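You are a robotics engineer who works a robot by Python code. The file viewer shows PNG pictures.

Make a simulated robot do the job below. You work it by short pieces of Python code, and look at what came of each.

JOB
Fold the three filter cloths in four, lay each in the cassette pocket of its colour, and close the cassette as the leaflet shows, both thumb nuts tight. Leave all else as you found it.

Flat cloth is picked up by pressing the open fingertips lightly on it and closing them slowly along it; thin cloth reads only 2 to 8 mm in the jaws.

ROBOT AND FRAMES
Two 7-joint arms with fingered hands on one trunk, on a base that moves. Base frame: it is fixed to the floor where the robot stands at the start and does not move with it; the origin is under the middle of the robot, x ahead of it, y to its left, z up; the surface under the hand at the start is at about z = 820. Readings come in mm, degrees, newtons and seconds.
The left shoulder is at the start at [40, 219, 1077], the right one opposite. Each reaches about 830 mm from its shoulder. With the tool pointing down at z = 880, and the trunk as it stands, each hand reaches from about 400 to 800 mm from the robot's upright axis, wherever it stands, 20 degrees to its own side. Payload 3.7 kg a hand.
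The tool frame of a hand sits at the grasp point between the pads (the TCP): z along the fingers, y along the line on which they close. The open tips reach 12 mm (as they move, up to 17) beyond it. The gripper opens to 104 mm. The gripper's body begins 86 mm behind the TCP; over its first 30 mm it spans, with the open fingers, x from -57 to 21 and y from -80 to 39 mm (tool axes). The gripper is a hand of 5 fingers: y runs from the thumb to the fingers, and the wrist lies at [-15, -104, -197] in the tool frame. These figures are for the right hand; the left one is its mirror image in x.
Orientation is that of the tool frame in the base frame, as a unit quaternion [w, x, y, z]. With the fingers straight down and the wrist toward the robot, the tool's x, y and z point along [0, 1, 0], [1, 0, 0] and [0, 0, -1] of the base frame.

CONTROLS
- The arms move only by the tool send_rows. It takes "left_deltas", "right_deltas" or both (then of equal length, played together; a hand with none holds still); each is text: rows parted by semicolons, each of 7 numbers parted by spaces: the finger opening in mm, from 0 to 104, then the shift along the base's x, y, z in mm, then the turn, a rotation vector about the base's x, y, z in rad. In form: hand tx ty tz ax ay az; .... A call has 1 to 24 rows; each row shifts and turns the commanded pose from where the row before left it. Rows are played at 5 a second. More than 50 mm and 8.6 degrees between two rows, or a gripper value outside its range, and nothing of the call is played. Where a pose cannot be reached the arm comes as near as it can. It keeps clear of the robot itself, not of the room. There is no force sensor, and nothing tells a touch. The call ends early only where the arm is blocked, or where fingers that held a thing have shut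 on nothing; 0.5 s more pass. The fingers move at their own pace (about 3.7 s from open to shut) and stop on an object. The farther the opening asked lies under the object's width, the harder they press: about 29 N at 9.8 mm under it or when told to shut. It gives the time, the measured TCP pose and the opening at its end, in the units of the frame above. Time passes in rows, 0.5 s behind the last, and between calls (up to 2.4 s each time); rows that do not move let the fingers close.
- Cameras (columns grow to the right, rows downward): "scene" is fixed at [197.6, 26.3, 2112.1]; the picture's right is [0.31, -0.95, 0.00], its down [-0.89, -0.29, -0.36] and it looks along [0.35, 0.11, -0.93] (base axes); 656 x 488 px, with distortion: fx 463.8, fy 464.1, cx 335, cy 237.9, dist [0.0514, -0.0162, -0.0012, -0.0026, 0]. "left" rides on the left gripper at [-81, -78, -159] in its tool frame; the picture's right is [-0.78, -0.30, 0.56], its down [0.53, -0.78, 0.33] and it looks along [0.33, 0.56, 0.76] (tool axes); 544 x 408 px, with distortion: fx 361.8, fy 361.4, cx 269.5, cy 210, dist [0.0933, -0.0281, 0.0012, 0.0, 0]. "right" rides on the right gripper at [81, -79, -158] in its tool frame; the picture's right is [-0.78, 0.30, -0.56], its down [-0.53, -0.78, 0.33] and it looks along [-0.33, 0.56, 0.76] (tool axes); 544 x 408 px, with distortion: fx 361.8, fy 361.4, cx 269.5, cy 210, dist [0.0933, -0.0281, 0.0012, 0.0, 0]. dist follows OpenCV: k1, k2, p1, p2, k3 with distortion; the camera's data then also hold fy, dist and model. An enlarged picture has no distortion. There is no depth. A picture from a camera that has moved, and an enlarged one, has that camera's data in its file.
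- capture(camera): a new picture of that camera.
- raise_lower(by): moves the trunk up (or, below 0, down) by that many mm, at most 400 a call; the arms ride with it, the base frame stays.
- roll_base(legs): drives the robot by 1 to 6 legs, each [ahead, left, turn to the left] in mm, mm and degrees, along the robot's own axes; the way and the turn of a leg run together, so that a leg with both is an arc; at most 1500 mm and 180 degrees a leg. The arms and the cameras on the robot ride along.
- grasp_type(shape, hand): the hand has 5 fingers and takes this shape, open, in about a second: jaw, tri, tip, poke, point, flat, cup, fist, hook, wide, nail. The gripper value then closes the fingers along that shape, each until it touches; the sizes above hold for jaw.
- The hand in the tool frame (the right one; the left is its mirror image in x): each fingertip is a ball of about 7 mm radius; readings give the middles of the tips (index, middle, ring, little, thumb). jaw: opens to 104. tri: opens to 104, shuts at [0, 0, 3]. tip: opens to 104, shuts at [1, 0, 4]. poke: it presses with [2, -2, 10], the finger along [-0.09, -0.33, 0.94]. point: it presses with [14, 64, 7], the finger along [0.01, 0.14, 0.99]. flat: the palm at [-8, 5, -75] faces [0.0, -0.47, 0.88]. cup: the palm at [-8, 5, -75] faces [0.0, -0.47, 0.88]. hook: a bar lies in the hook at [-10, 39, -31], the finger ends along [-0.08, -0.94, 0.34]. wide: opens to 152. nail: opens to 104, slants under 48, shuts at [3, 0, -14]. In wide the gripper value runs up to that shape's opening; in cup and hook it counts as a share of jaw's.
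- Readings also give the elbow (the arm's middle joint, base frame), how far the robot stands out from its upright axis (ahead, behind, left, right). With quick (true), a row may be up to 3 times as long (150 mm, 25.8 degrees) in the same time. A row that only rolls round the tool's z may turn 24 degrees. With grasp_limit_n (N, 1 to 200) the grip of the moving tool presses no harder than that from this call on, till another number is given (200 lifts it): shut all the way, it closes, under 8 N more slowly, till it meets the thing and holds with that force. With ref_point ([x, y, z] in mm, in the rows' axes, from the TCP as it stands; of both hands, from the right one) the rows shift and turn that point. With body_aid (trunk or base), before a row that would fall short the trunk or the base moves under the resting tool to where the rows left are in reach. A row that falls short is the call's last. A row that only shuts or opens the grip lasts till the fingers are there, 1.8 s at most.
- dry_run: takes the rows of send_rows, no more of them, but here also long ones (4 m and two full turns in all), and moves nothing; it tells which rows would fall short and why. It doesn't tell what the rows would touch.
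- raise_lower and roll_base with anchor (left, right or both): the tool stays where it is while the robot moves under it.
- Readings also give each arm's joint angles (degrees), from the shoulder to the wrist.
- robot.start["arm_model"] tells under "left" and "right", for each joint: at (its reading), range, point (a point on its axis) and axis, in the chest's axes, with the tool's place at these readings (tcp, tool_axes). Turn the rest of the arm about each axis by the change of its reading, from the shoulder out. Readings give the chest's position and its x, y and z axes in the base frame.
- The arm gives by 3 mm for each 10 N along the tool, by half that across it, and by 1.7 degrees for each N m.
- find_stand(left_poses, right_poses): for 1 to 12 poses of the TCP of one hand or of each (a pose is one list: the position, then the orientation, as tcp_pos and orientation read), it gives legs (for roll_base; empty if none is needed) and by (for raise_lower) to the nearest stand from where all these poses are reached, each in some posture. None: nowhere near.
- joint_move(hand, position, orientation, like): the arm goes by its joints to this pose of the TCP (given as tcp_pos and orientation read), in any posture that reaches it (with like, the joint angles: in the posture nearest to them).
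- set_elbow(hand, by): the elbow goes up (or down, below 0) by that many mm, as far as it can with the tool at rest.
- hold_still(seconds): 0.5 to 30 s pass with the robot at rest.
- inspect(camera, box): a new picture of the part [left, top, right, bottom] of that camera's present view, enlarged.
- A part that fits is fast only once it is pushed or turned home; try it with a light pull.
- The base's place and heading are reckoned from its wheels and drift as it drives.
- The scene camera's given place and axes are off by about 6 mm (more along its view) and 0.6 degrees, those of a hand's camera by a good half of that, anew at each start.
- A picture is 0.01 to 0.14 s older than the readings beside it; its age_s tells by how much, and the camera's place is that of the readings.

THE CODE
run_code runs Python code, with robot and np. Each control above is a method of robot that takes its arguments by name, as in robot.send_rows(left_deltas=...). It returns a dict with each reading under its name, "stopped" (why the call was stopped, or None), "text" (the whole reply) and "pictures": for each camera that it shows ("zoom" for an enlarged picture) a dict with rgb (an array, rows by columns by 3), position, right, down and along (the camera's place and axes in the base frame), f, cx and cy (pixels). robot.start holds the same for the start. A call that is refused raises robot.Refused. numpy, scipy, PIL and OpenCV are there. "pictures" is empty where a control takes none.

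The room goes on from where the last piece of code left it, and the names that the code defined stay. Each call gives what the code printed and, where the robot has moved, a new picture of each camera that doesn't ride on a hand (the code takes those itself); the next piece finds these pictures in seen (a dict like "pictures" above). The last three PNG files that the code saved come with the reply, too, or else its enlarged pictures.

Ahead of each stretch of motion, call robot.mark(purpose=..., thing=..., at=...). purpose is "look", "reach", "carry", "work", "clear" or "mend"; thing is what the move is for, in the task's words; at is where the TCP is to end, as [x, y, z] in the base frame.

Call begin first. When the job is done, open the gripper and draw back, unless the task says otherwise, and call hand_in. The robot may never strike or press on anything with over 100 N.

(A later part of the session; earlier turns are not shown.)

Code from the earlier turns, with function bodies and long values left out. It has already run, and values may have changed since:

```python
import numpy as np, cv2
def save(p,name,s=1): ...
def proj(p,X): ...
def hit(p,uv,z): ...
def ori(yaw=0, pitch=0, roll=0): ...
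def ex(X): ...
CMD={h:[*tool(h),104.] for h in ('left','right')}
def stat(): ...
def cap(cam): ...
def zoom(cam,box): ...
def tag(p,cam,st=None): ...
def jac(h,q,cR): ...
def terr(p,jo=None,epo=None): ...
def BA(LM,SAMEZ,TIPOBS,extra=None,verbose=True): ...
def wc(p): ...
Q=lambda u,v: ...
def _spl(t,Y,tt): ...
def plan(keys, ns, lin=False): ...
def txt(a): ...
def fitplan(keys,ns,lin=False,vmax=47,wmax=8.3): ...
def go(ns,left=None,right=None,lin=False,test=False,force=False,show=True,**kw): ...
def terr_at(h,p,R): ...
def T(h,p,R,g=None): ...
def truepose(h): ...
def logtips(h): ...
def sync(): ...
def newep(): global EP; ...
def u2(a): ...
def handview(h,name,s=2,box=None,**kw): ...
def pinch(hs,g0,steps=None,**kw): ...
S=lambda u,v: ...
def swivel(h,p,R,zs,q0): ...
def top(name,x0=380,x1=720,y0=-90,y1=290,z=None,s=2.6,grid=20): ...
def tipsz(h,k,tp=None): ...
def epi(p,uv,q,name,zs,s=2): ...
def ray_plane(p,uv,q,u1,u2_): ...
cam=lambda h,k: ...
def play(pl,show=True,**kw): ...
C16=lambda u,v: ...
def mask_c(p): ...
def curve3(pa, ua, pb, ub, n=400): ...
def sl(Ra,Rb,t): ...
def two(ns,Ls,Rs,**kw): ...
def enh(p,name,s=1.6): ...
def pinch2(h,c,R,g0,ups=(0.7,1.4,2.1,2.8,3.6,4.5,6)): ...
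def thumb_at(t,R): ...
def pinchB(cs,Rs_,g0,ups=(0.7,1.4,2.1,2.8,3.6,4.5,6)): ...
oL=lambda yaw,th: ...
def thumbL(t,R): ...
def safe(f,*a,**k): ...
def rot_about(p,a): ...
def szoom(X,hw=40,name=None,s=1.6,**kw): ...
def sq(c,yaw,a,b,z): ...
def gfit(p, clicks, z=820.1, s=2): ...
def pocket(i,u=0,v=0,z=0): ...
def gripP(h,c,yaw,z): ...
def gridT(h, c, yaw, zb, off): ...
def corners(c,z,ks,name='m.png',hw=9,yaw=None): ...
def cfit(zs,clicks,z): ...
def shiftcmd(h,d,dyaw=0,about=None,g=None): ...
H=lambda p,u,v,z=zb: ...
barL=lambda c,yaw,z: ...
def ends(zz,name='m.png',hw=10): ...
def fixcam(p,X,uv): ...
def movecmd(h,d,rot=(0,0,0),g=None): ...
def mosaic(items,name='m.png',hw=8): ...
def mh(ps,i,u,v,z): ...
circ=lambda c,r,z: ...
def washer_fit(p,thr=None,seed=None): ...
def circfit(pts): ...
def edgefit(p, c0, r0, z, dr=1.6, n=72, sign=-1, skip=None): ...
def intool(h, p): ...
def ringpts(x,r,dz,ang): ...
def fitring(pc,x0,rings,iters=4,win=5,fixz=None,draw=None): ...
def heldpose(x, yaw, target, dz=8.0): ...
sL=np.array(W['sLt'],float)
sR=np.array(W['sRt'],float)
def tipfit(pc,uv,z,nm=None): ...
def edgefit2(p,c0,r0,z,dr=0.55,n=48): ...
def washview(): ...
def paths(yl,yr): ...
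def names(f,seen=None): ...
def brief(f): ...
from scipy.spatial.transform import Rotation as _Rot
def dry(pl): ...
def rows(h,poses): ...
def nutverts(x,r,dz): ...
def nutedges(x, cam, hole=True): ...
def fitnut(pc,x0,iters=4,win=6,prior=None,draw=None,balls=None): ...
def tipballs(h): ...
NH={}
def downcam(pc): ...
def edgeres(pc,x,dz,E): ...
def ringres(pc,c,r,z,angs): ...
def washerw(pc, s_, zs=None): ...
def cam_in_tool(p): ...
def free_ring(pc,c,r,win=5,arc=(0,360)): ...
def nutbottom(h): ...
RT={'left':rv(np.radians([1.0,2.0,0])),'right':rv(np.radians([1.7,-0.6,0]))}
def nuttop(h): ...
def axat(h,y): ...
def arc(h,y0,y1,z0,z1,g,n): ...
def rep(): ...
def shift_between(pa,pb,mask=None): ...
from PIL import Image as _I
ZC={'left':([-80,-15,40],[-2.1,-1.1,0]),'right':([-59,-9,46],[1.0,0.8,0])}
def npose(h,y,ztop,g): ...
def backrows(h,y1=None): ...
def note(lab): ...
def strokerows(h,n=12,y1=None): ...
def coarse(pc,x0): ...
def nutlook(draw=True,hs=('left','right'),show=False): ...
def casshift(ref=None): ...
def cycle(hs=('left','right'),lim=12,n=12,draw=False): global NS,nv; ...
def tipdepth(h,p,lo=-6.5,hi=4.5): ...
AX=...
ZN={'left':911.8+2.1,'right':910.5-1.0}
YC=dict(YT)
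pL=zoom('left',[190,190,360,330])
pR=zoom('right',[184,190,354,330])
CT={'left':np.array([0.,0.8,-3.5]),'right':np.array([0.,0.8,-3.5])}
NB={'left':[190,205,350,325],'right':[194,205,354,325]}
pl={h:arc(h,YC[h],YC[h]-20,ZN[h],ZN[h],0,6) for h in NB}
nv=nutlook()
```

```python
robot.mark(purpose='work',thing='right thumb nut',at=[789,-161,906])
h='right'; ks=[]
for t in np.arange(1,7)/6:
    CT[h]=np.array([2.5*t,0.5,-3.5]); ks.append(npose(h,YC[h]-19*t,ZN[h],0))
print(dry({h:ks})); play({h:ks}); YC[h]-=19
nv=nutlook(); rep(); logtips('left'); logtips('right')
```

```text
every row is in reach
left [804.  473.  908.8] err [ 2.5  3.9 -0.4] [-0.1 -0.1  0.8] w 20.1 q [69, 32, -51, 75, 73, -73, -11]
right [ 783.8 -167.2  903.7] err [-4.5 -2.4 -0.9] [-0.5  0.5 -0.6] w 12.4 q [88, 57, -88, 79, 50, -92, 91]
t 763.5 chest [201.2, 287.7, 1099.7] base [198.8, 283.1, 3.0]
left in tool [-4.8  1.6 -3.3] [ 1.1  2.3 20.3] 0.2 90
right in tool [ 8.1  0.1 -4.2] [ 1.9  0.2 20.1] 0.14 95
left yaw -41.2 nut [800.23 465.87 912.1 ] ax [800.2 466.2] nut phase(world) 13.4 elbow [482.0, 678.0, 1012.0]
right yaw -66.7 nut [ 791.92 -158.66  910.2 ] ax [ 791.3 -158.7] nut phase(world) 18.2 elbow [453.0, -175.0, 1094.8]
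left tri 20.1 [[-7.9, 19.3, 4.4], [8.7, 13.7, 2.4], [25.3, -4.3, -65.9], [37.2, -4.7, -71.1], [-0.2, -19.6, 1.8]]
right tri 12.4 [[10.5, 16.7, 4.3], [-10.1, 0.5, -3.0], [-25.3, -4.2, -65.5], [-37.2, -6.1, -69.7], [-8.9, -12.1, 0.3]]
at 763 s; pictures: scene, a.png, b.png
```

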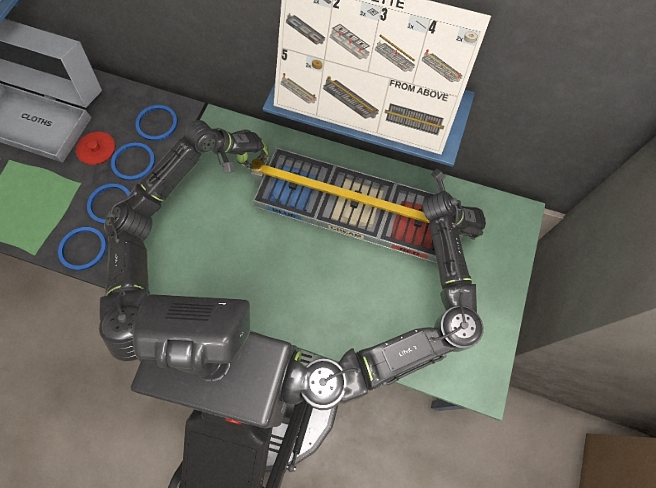

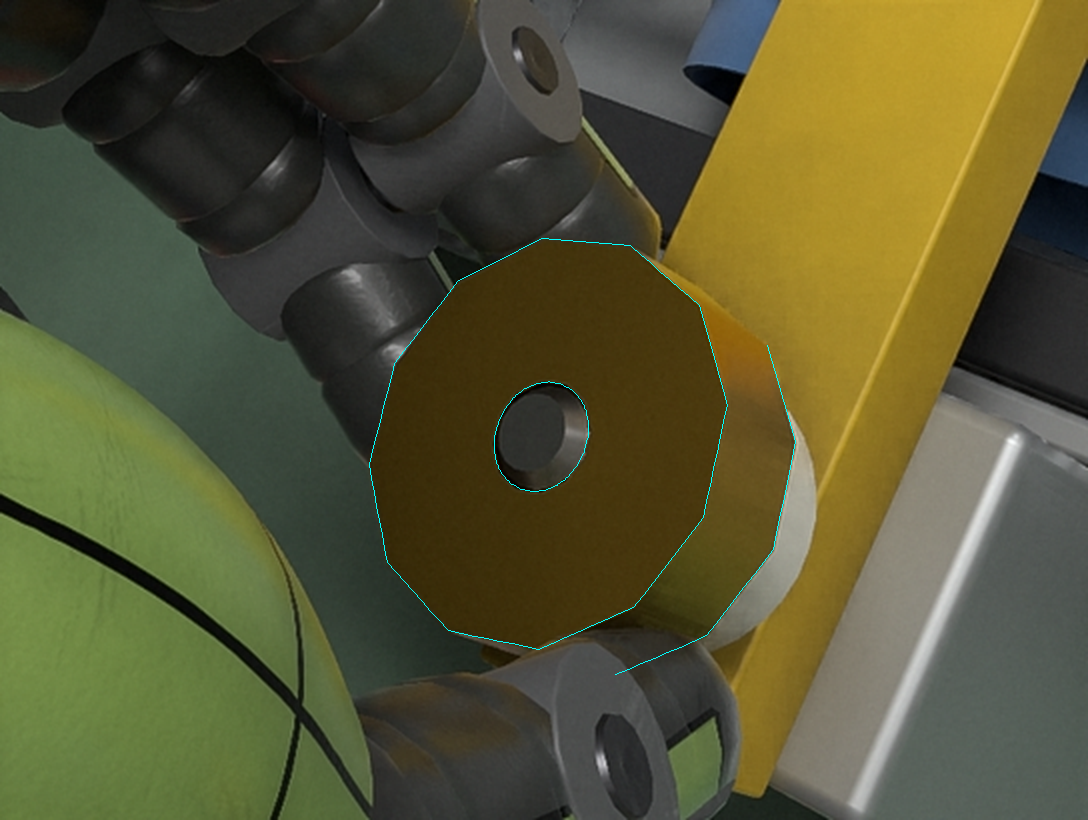

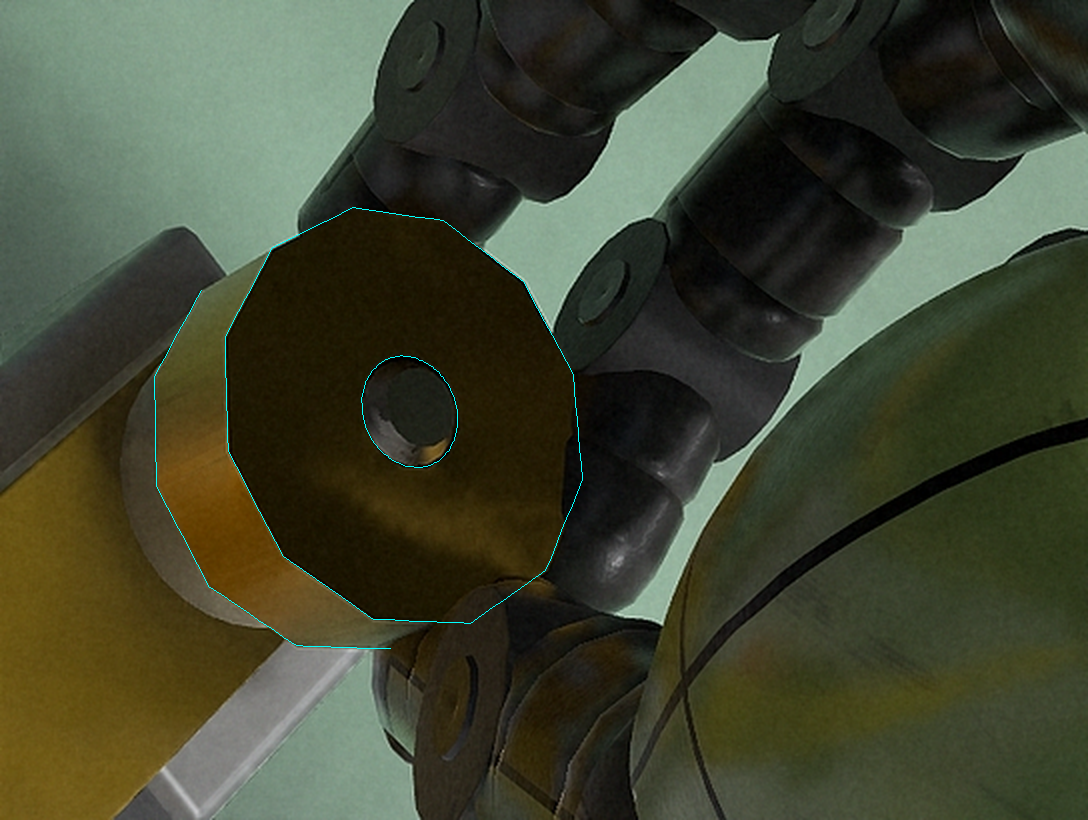

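```python
robot.mark(purpose='clear',thing='thumb nuts',at=[801,467,909])
CT['right']=np.array([0.,0.8,-3.5])
pl={'left':[(CMD['left'][0],CMD['left'][1],46)]*2,'right':[(CMD['right'][0],CMD['right'][1],46),npose('right',YC['right'],ZN['right'],46)]}
play(pl)
nv=nutlook(); rep(); logtips('left'); logtips('right'); print({h:tipdepth(h,nv[h],-2.5,0) for h in NB})
```

```text
left [802.1 469.3 908.4] err [ 0.6  0.2 -0.8] [-0.1  0.  -0. ] w 45.9 q [69, 32, -51, 75, 74, -73, -12]
right [ 790.8 -163.1  904.9] err [0.4 0.4 0.3] [-0.1  0.2  0. ] w 45.9 q [88, 57, -87, 79, 50, -92, 91]
t 765.2 chest [202.7, 287.3, 1099.6] base [198.9, 283.1, 3.0]
left in tool [-0.9  0.7 -4. ] [ 1.2  2.4 18.4] 0.22 127
right in tool [ 1.2  1.8 -3.3] [ 1.7 -0.4 20.7] 0.12 136
left yaw -42.1 nut [800.15 465.74 912.22] ax [800.2 466.1] nut phase(world) 14.5 elbow [482.0, 678.0, 1012.0]
right yaw -66.1 nut [ 793.18 -158.84  910.6 ] ax [ 791.3 -158.7] nut phase(world) 18.2 elbow [455.9, -172.2, 1094.9]
left tri 45.9 [[-8.7, 29.6, 3.8], [9.0, 30.7, 4.5], [24.8, -6.6, -55.3], [36.4, -6.7, -63.6], [0.4, -29.8, 2.9]]
right tri 45.9 [[9.8, 30.0, 3.5], [-8.5, 29.6, 3.4], [-25.2, -7.5, -56.0], [-35.3, -8.3, -62.6], [1.1, -30.6, 3.3]]
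{'left': (-1.25, 28.6), 'right': (-1.2, 29.5)}
at 765 s; pictures: scene, a.png, b.png
```

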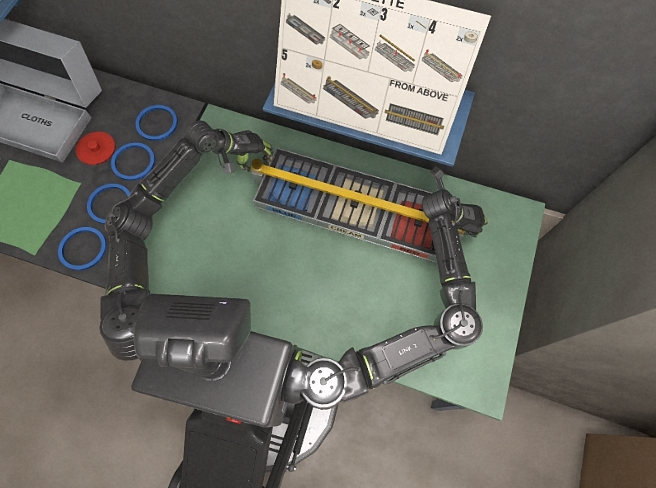

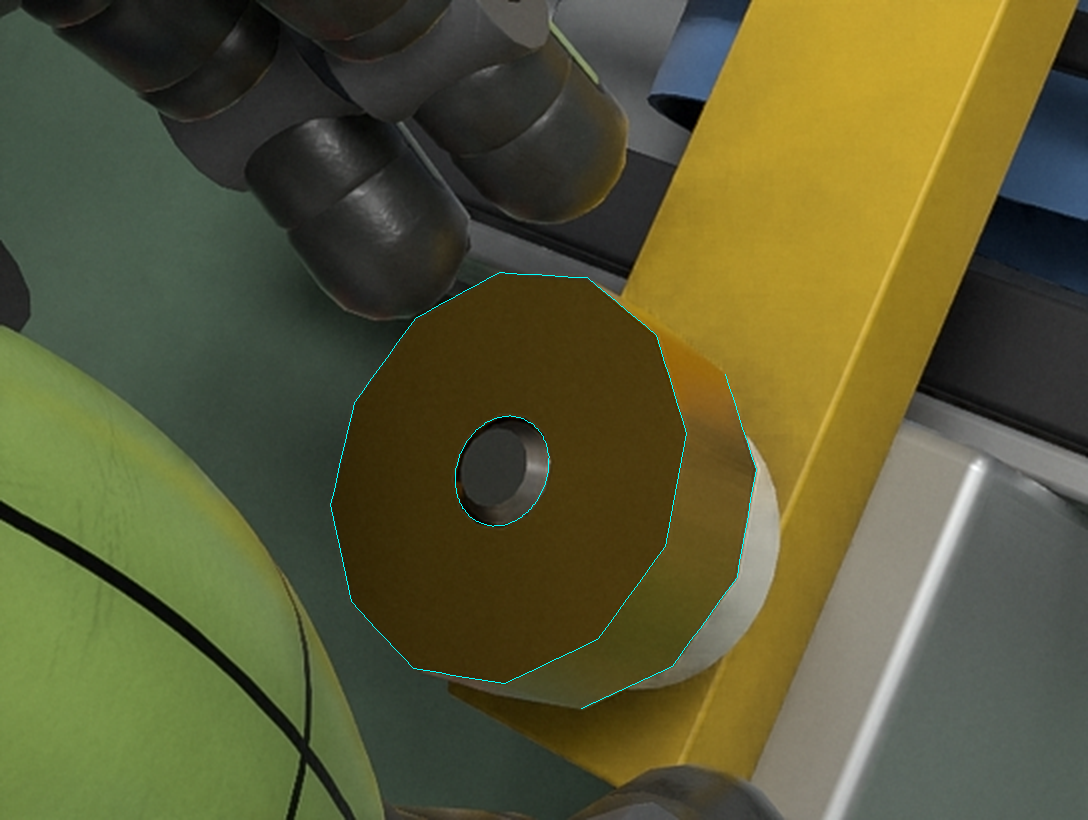

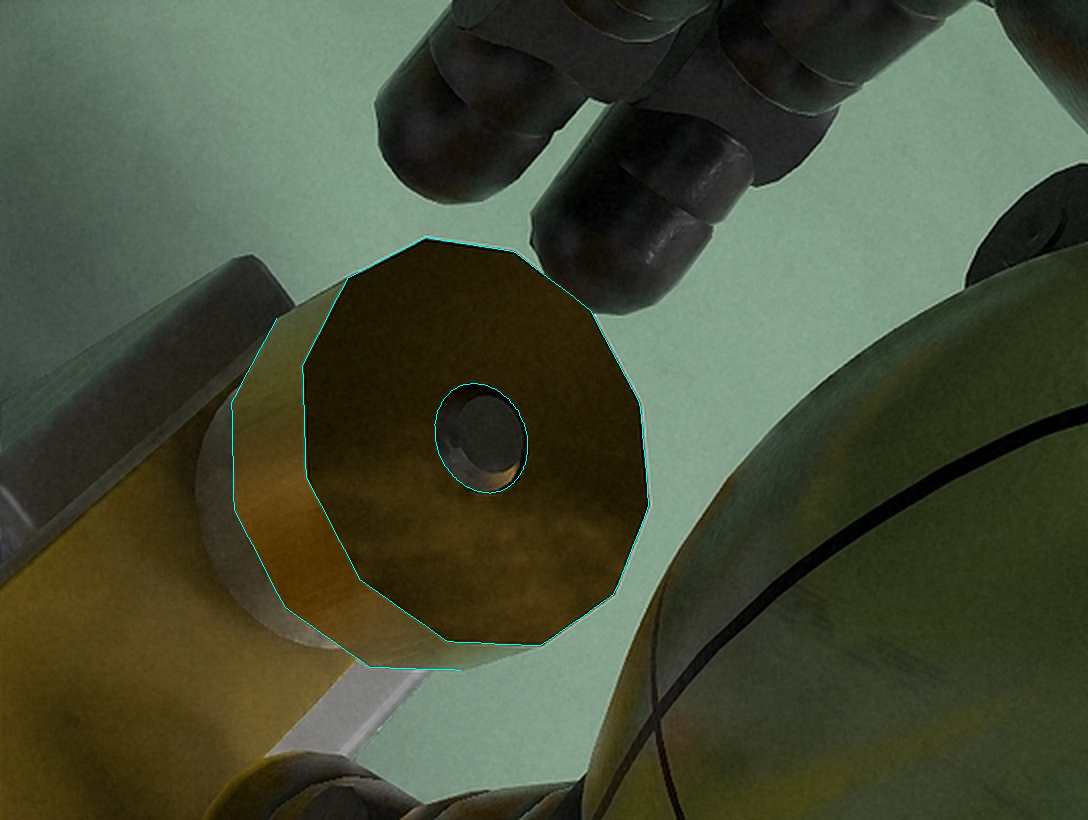

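```python
h='right'
for k in AX[h]: AX[h][k]=AX[h][k]+[1.5,-0.1]
robot.mark(purpose='work',thing='right thumb nut',at=[793,-157,906])
y0=YC[h]; y1=-9.0; ks=[]
for t in(0.08,0.22,0.37,0.51,0.65,0.8,0.93,1.0,1.0):
    CT[h]=np.array([-3.2*t,0.8,-4.3]); ks.append(npose(h,y0+(y1-y0)*t,ZN[h],44))
print(dry({h:ks})); play({h:ks}); YC[h]=y1
nv.update(nutlook(draw=False,hs=('right',))); rep()
if np.linalg.norm((NH[h][:3]-CT[h])[:2])<1.8:
    play({h:[(CMD[h][0],CMD[h][1],0)]*2},grasp_limit_n=200)
    nv.update(nutlook(hs=('right',))); rep(); logtips(h)
```

```text
every row is in reach
left [801.9 469.  908.6] err [ 0.4 -0.1 -0.6] [-0.1  0.  -0. ] w 45.9 q [69, 32, -51, 75, 74, -74, -12]
right [ 793.6 -160.5  903.3] err [0.1 0.1 0.6] [ 0.  -0.  -0.1] w 44.3 q [86, 70, -85, 82, 71, -57, 30]
t 767.4 chest [202.2, 287.0, 1098.5] base [198.9, 283.1, 3.0]
right in tool [-3.6  1.  -3.6] [ 1.8 -0.8 17.5] 0.2 118
left yaw -42.1 nut [799.95 465.44 912.42] ax [800.2 466.1] nut phase(world) 14.5 elbow [482.0, 677.1, 1010.9]
right yaw -9.1 nut [ 794.64 -158.83  910.24] ax [ 794.2 -158.6] nut phase(world) 18.4 elbow [392.8, -213.0, 1093.1]
left [801.8 469.2 908.6] err [ 0.3  0.1 -0.6] [-0.1  0.  -0. ] w 45.9 q [69, 32, -51, 75, 74, -74, -12]
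right [ 793.4 -160.4  903.3] err [-0.1  0.2  0.6] [ 0.  -0.  -0.2] w 18.6 q [86, 70, -85, 82, 70, -57, 30]
t 769.3 chest [202.1, 287.2, 1098.5] base [198.9, 283.1, 3.0]
right in tool [-3.6  1.2 -3.4] [ 2.1 -1.  17.6] 0.23 80
left yaw -42.1 nut [799.85 465.64 912.42] ax [800.2 466.1] nut phase(world) 14.5 elbow [482.0, 677.1, 1010.9]
right yaw -9.2 nut [ 794.64 -158.83  910.06] ax [ 794.2 -158.6] nut phase(world) 18.2 elbow [392.8, -213.0, 1093.1]
right tri 18.6 [[8.0, 15.5, 4.3], [-7.8, 18.5, 4.1], [-25.3, -7.1, -61.3], [-35.9, -7.1, -66.4], [0.5, -20.4, 2.6]]
at 769 s; pictures: scene, b.png
```

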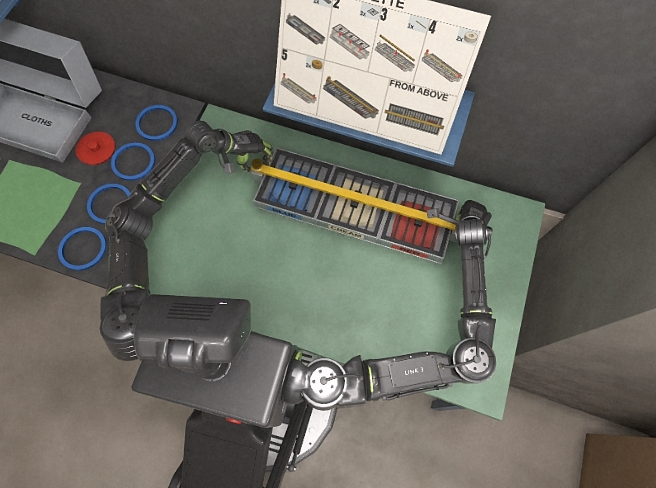

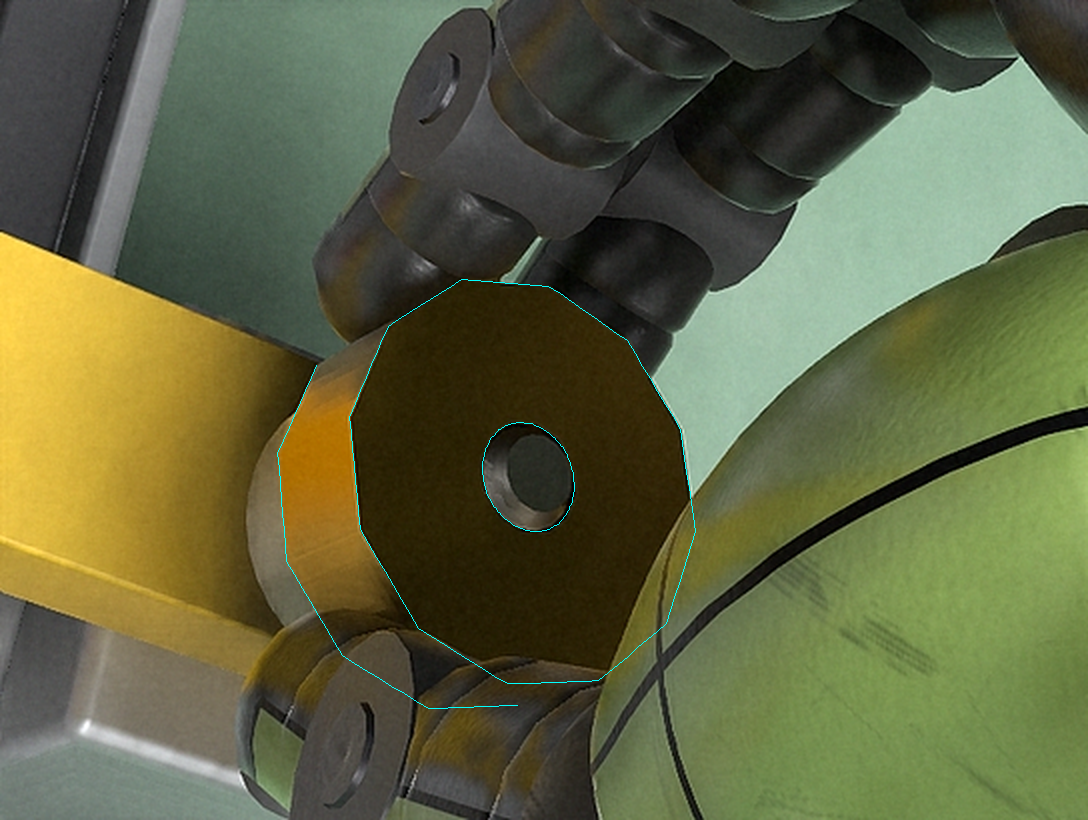

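```python
h='right'; ks=[]; y0=YC[h]
for t in np.arange(1,8)/7:
    CT[h]=np.array([-3.2+1.7*t,0.8,-4.3]); ks.append(npose(h,y0-25*t,ZN[h],0))
play({h:ks}); YC[h]=y0-25
nv.update(nutlook(hs=('right',))); rep(); logtips(h)
```

```text
left [802.3 470.1 907.9] err [ 0.8  1.  -1.3] [-0.1  0.1 -0. ] w 45.9 q [69, 32, -51, 75, 74, -73, -12]
right [ 795.4 -157.6  903.9] err [2.  4.7 0.7] [-0.1 -0.5  0.8] w 15.5 q [87, 66, -86, 86, 55, -70, 62]
t 771.2 chest [203.3, 288.3, 1100.7] base [198.9, 283.1, 3.0]
right in tool [-6.9  2.6 -2.9] [ 1.9 -0.9 25.2] 0.23 79
left yaw -42.1 nut [800.35 466.55 911.73] ax [800.2 466.1] nut phase(world) 14.5 elbow [482.0, 678.1, 1012.1]
right yaw -33.2 nut [ 794.3  -159.38  909.79] ax [ 793.6 -158.7] nut phase(world) 16.6 elbow [412.0, -203.1, 1095.1]
right tri 15.5 [[10.4, 12.2, 3.1], [-7.2, 20.1, 4.7], [-24.0, -5.1, -66.2], [-36.8, -5.6, -71.2], [-6.5, -18.7, 1.4]]
at 771 s; pictures: scene, b.png
```

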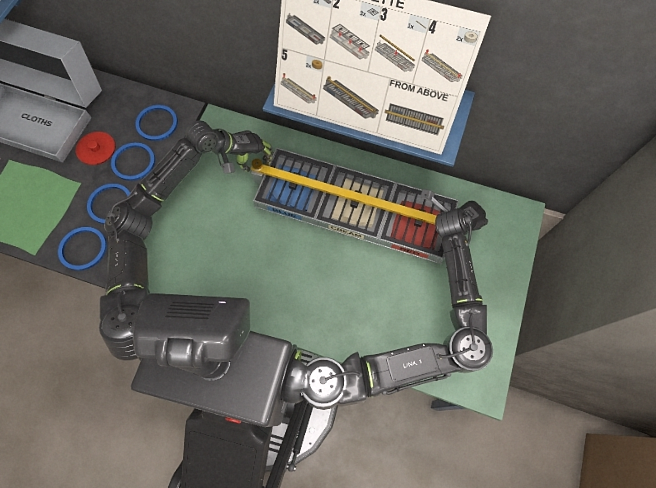

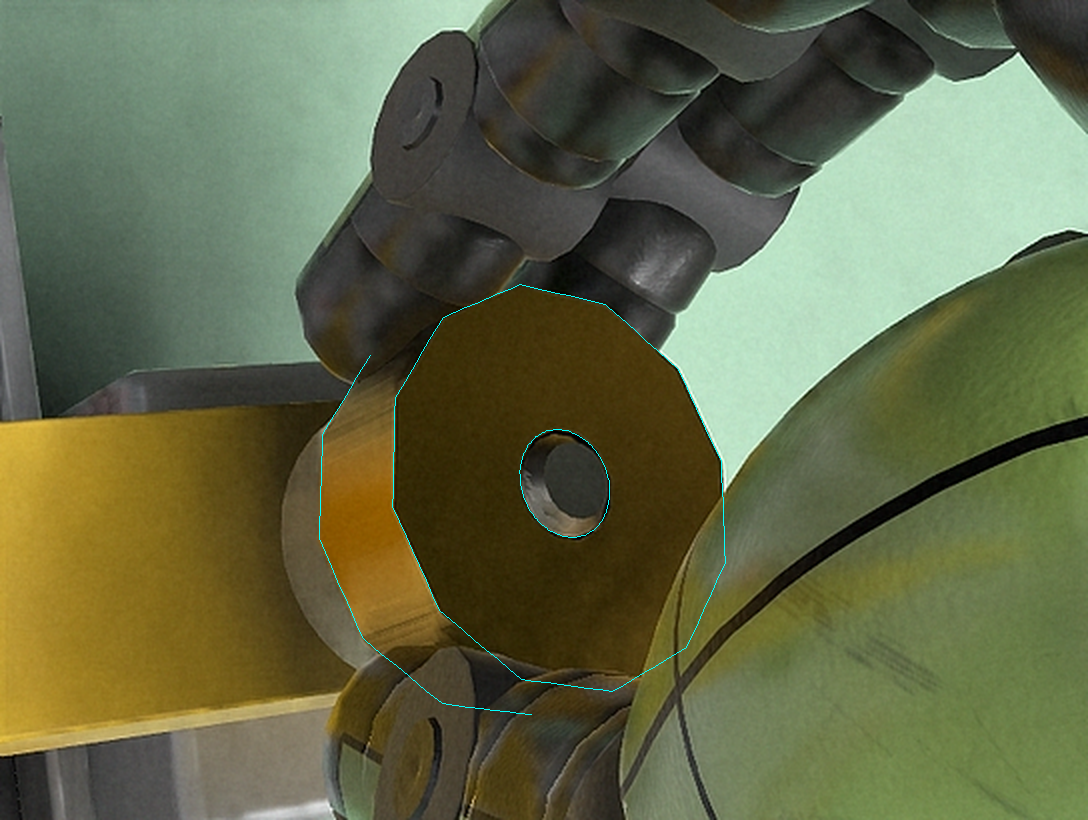

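```python
h='right'; ks=[]; y0=YC[h]
for t in np.arange(1,6)/5:
    CT[h]=np.array([-1.5-0.5*t,1.2,-4.3]); ks.append(npose(h,y0-12*t,ZN[h],0))
play({h:ks}); YC[h]=y0-12
nv.update(nutlook(hs=('right',))); rep(); logtips(h)
```

```text
left [802.7 469.7 907.9] err [ 1.2  0.6 -1.3] [-0.1  0.1 -0. ] w 45.9 q [69, 32, -51, 75, 74, -73, -12]
right [ 794.8 -159.1  904.2] err [1.3 2.8 0.8] [0.1 0.  1.2] w 16.1 q [87, 63, -86, 84, 52, -78, 73]
t 772.5 chest [203.4, 288.0, 1100.7] base [198.9, 283.1, 3.0]
right in tool [-4.9  2.9 -3.1] [ 1.6 -0.8 21.6] 0.26 88
left yaw -42.1 nut [800.76 466.14 911.73] ax [800.2 466.1] nut phase(world) 14.5 elbow [482.0, 678.1, 1012.1]
right yaw -44.8 nut [ 793.98 -159.18  910.07] ax [ 793.3 -158.7] nut phase(world) 8.7 elbow [427.0, -193.1, 1095.0]
right tri 16.1 [[9.2, 15.1, 4.0], [-11.1, 17.9, 4.4], [-24.0, -5.1, -66.2], [-36.8, -5.6, -71.2], [-4.4, -18.4, 3.0]]
at 773 s; pictures: scene, b.png
```

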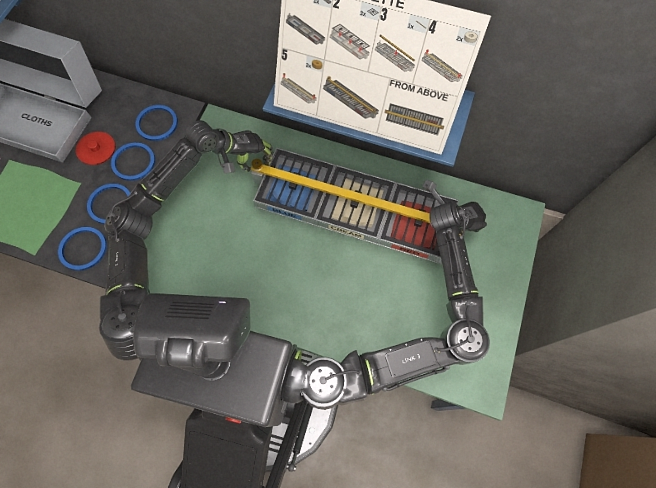

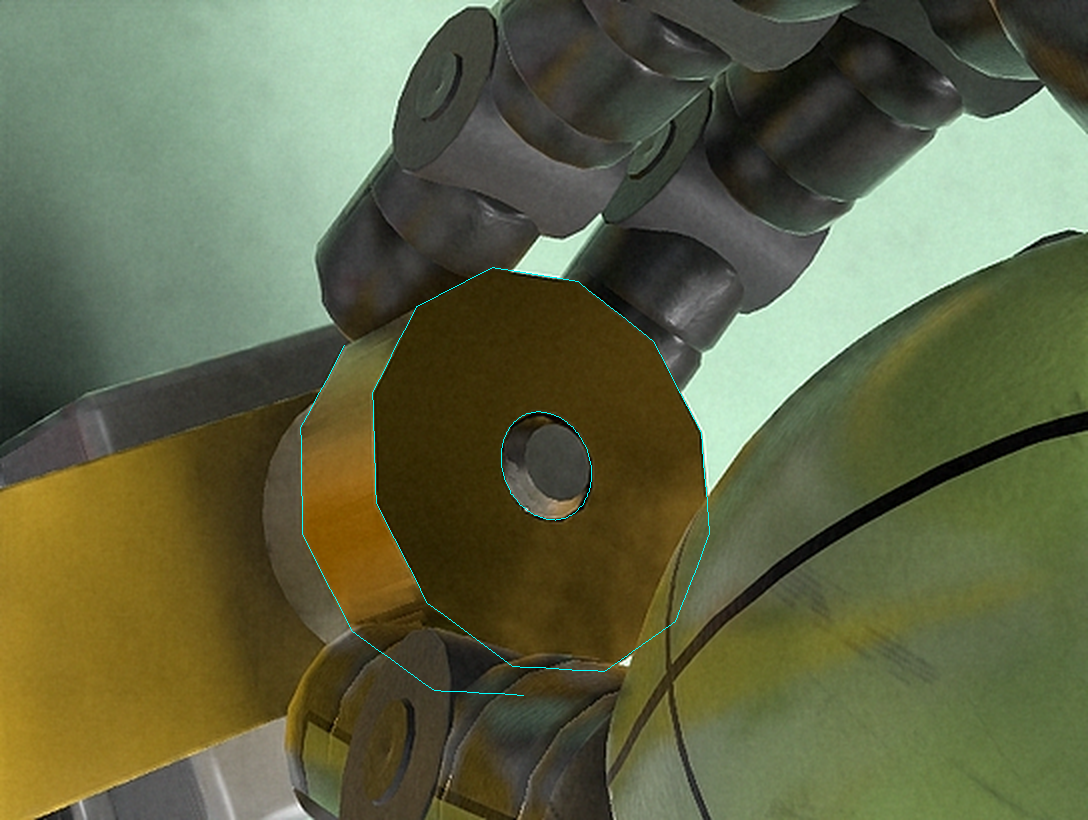

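```python
h='right'; ks=[]; y0=YC[h]
for t in np.arange(1,7)/6:
    CT[h]=np.array([-2.0,1.5,-4.3]); ks.append(npose(h,y0-16*t,ZN[h],0))
play({h:ks}); YC[h]=y0-16
nv.update(nutlook(hs=('right',))); rep(); logtips(h); print(tipdepth(h,nv[h],-2.5,0))
```

```text
left [802.1 468.8 908.4] err [ 0.6 -0.3 -0.8] [-0.1  0.  -0. ] w 45.6 q [68, 32, -51, 75, 74, -73, -12]
right [ 792.6 -163.5  904.8] err [-0.9 -1.4  1.1] [-0.2  0.1  0.7] w 16.7 q [88, 58, -87, 80, 50, -88, 87]
t 774.1 chest [202.0, 286.9, 1102.5] base [198.9, 283.1, 3.0]
right in tool [-0.2  0.7 -3. ] [ 1.7 -0.5  5. ] 0.22 100
left yaw -42.1 nut [800.15 465.24 912.22] ax [800.2 466.1] nut phase(world) 14.5 elbow [482.1, 676.9, 1013.0]
right yaw -61.3 nut [ 793.32 -158.79  910.26] ax [ 792.9 -158.8] nut phase(world) 8.7 elbow [450.2, -176.1, 1096.8]
right tri 16.7 [[6.3, 18.3, 4.0], [-7.9, 16.3, 4.2], [-24.0, -5.1, -66.2], [-36.8, -5.6, -71.2], [-5.6, -20.2, 2.9]]
(-1.4, 30.9)
at 774 s; pictures: scene, b.png
```

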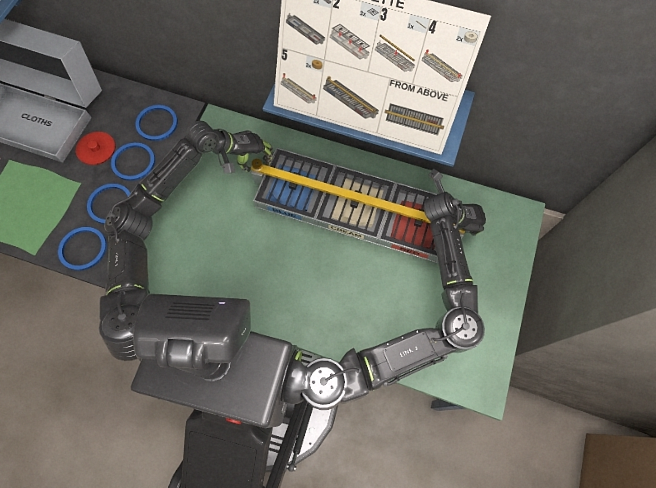

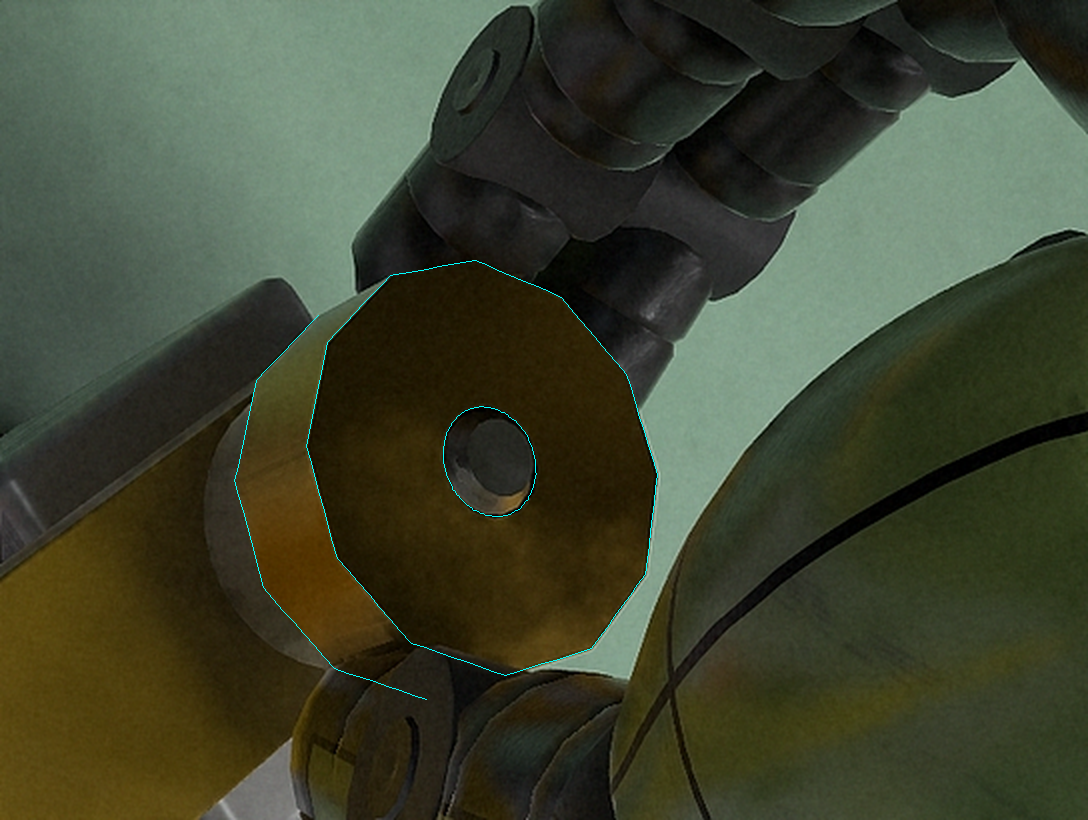

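```python
robot.mark(purpose='clear',thing='thumb nuts',at=[580,-110,960])
CT['right']=np.array([0.,0.8,-3.5])
play({'right':[(CMD['right'][0],CMD['right'][1],48)]})
tl,Rl=truepose('left')[:2]; tr_,Rr_=truepose('right')[:2]
Ls=[(tl+[-2,0,32],Rl,56),(np.array([700,470,958.]),ori(-30,0,0),75),(np.array([585,470,965.]),ori(-15,0,0),90)]
Rs=[(tr_+[-2,0,32],Rr_,56),(np.array([700,-150,955.]),ori(-30,0,0),75),(np.array([585,-120,965.]),ori(0,0,0),90)]
two([3,5,5],Ls,Rs)
pS=zoom('scene',[235,125,485,280]); save(pS,'a.png',2)
ps6=mosaic([sL+[-10,-2,-8],sR+[-8,-2,-8]],'b.png')
```

```text
left [802.2 469.  908.7] err [ 0.7 -0.1 -0.5] [-0.1  0.  -0. ] w 45.6 q [68, 32, -51, 75, 74, -73, -12]
right [ 793.4 -162.2  904.6] err [-0.1 -0.1  0.9] [-0.1 -0.  -0.1] w 48.0 q [88, 58, -87, 80, 50, -89, 88]
t 775.6 chest [202.5, 287.3, 1102.5] base [198.9, 283.1, 3.0]
left [587.8 470.7 965.1] err [ 0.5 -0.6 -0.5] [-0.2 -0.1 -0.1] w 89.9 q [66, 53, -48, 136, 64, -95, 52]
right [ 585.2 -124.2  964.6] err [-0.  -0.2  1.7] [-0.2  0.  -0.3] w 89.9 q [95, 103, -81, 125, 80, -70, 28]
t 779.5 chest [200.1, 287.3, 1099.7] base [198.9, 283.1, 3.0]
at 780 s; pictures: scene, a.png, b.png
```

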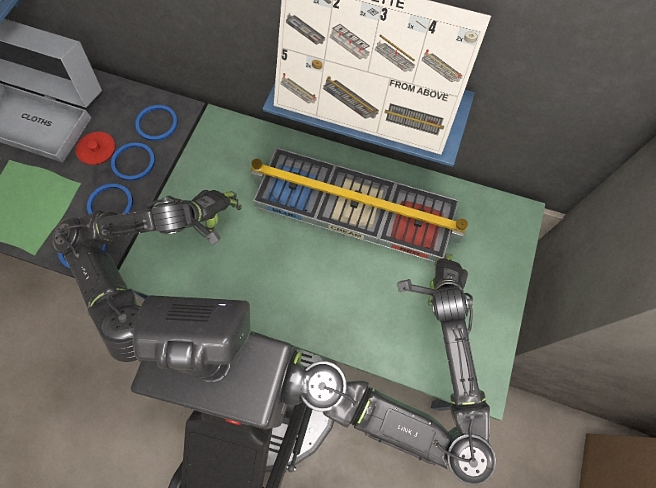

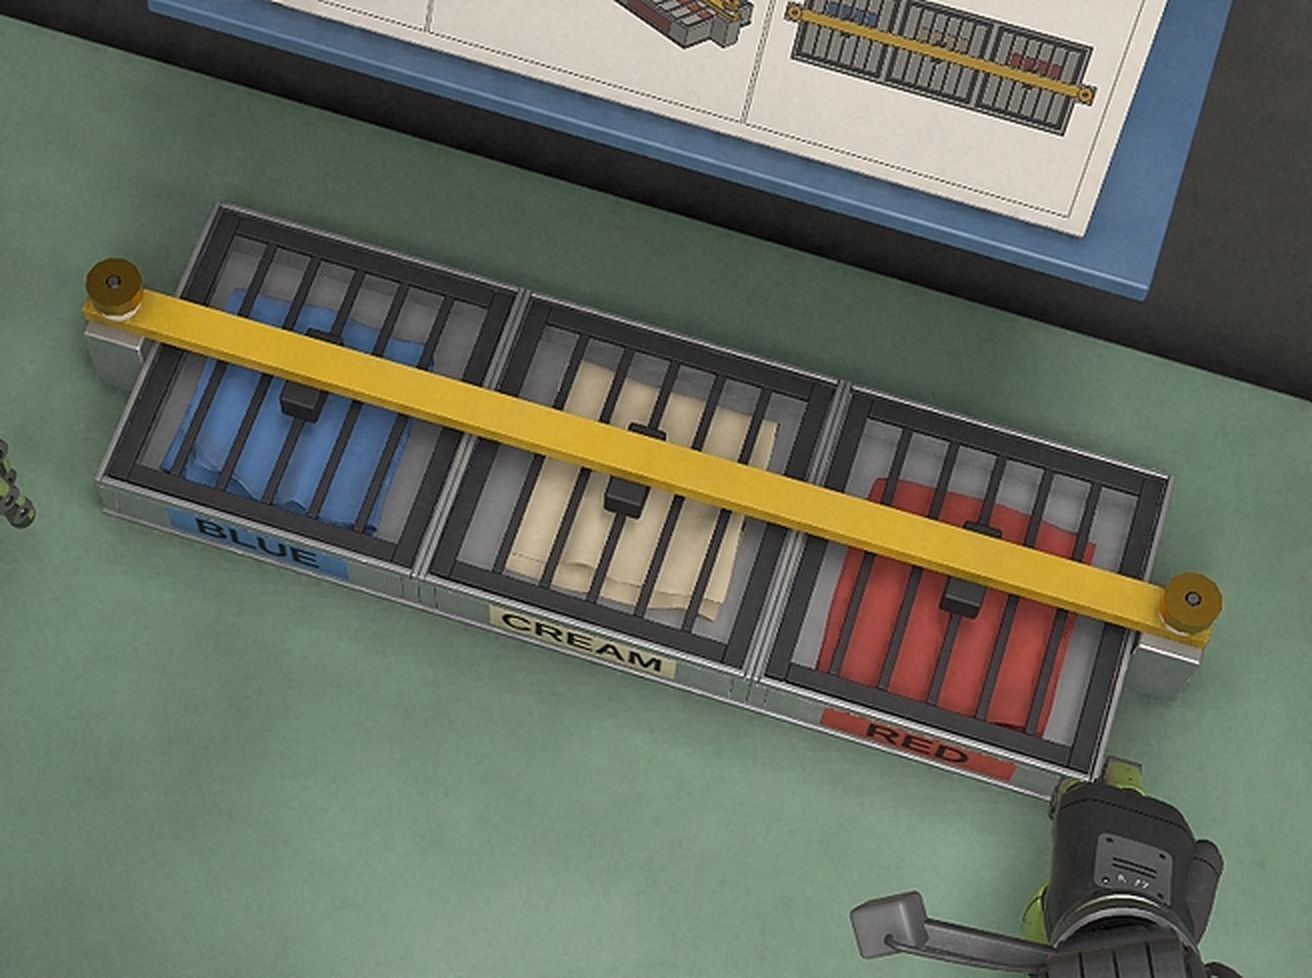

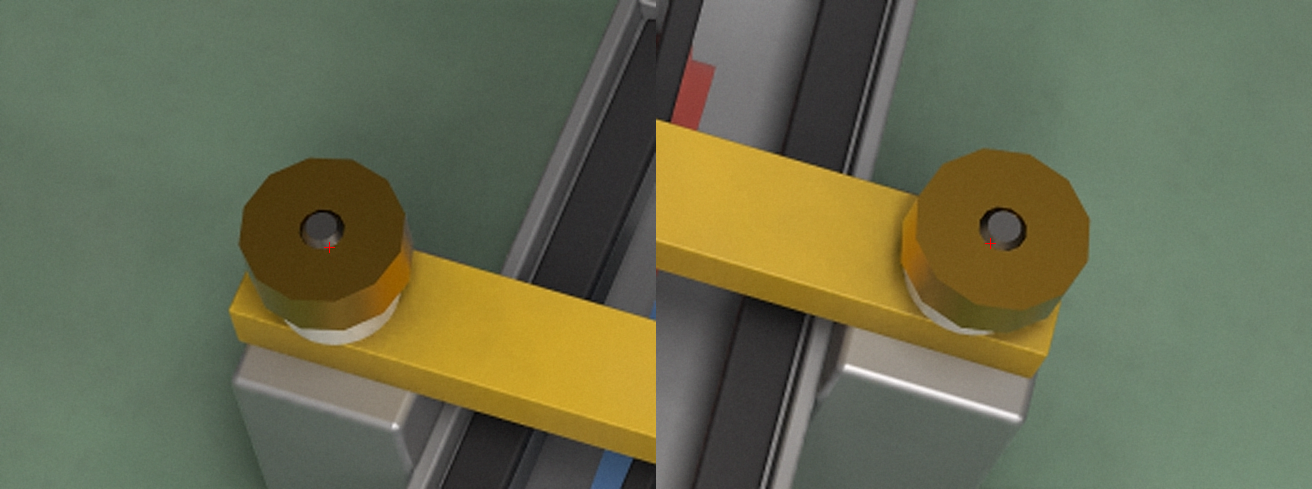

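```python
tiles=[]
for h,X in(('left',np.array([800.,466,900])),('right',np.array([794.,-159,898]))):
    p=cap(h); u,v=np.array(proj(wc(p),X[None]))[0]; print(h,u,v)
    if 30<u<514 and 22<v<386:
        tiles.append(zoom(h,[int(u-40),max(0,int(v-30)),int(u+40),int(v+30)])['rgb'])
    else: tiles.append(p['rgb'])
hh=min(t.shape[0] for t in tiles); _I.fromarray(np.hstack([t[:hh] for t in tiles])).save('a.png')
s0=robot.start['pictures']['scene']['rgb']; s1=cap('scene')['rgb']
_I.fromarray(np.hstack([s0,s1])).save('b.png')
_I.fromarray(np.hstack([cap('left')['rgb'],cap('right')['rgb']])).save('c.png')
```

```text
left 204.05529955227126 136.09434525110478
right 316.413492385592 126.78919243057271
at 780 s; pictures: a.png, b.png, c.png
```

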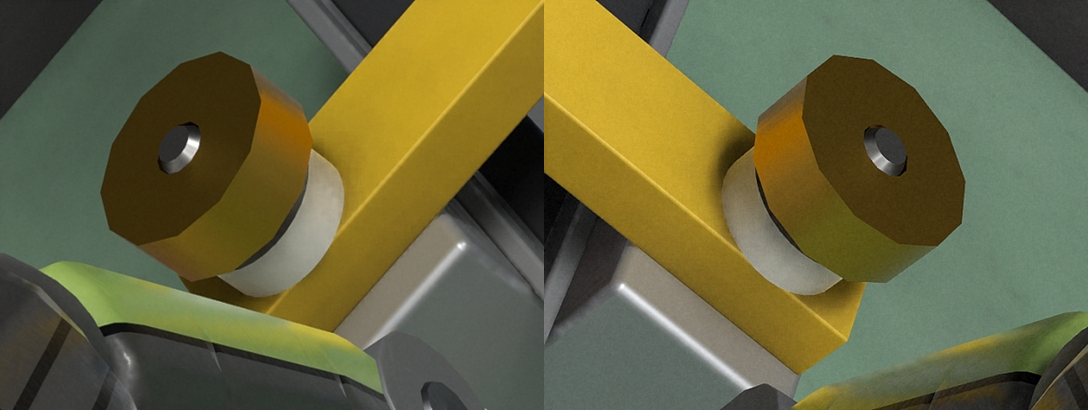

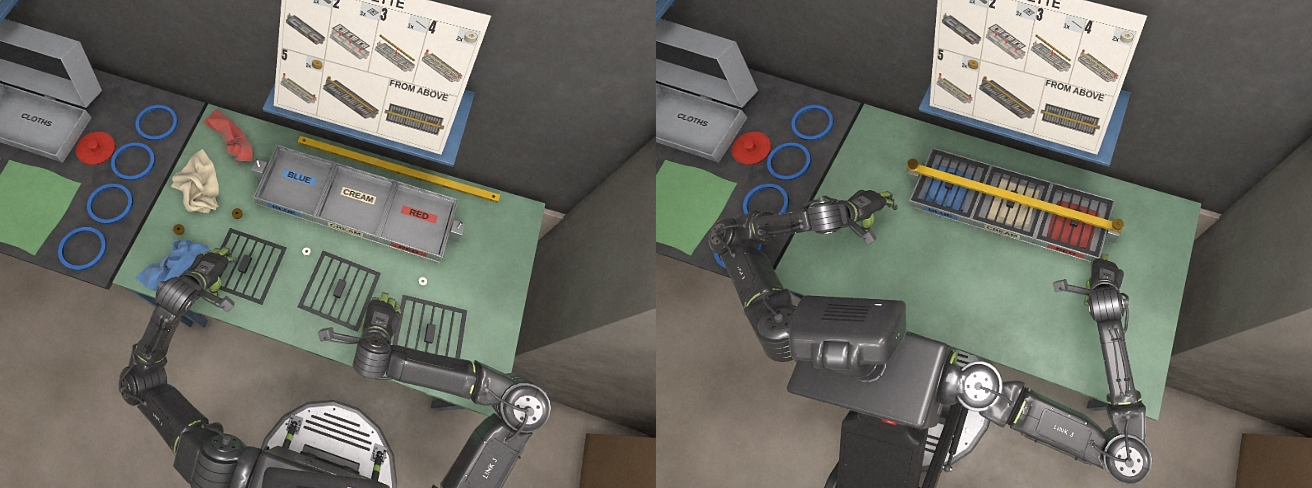

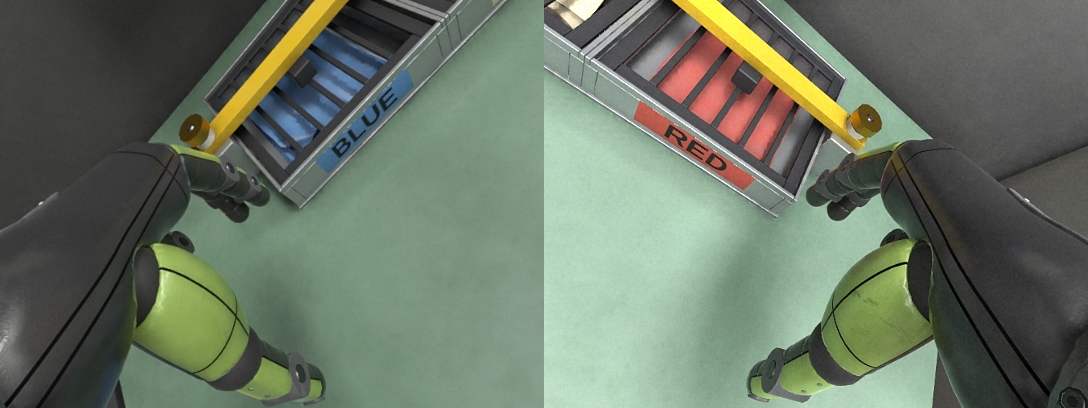

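Request:
hand_in()

```text
Handed in.
```

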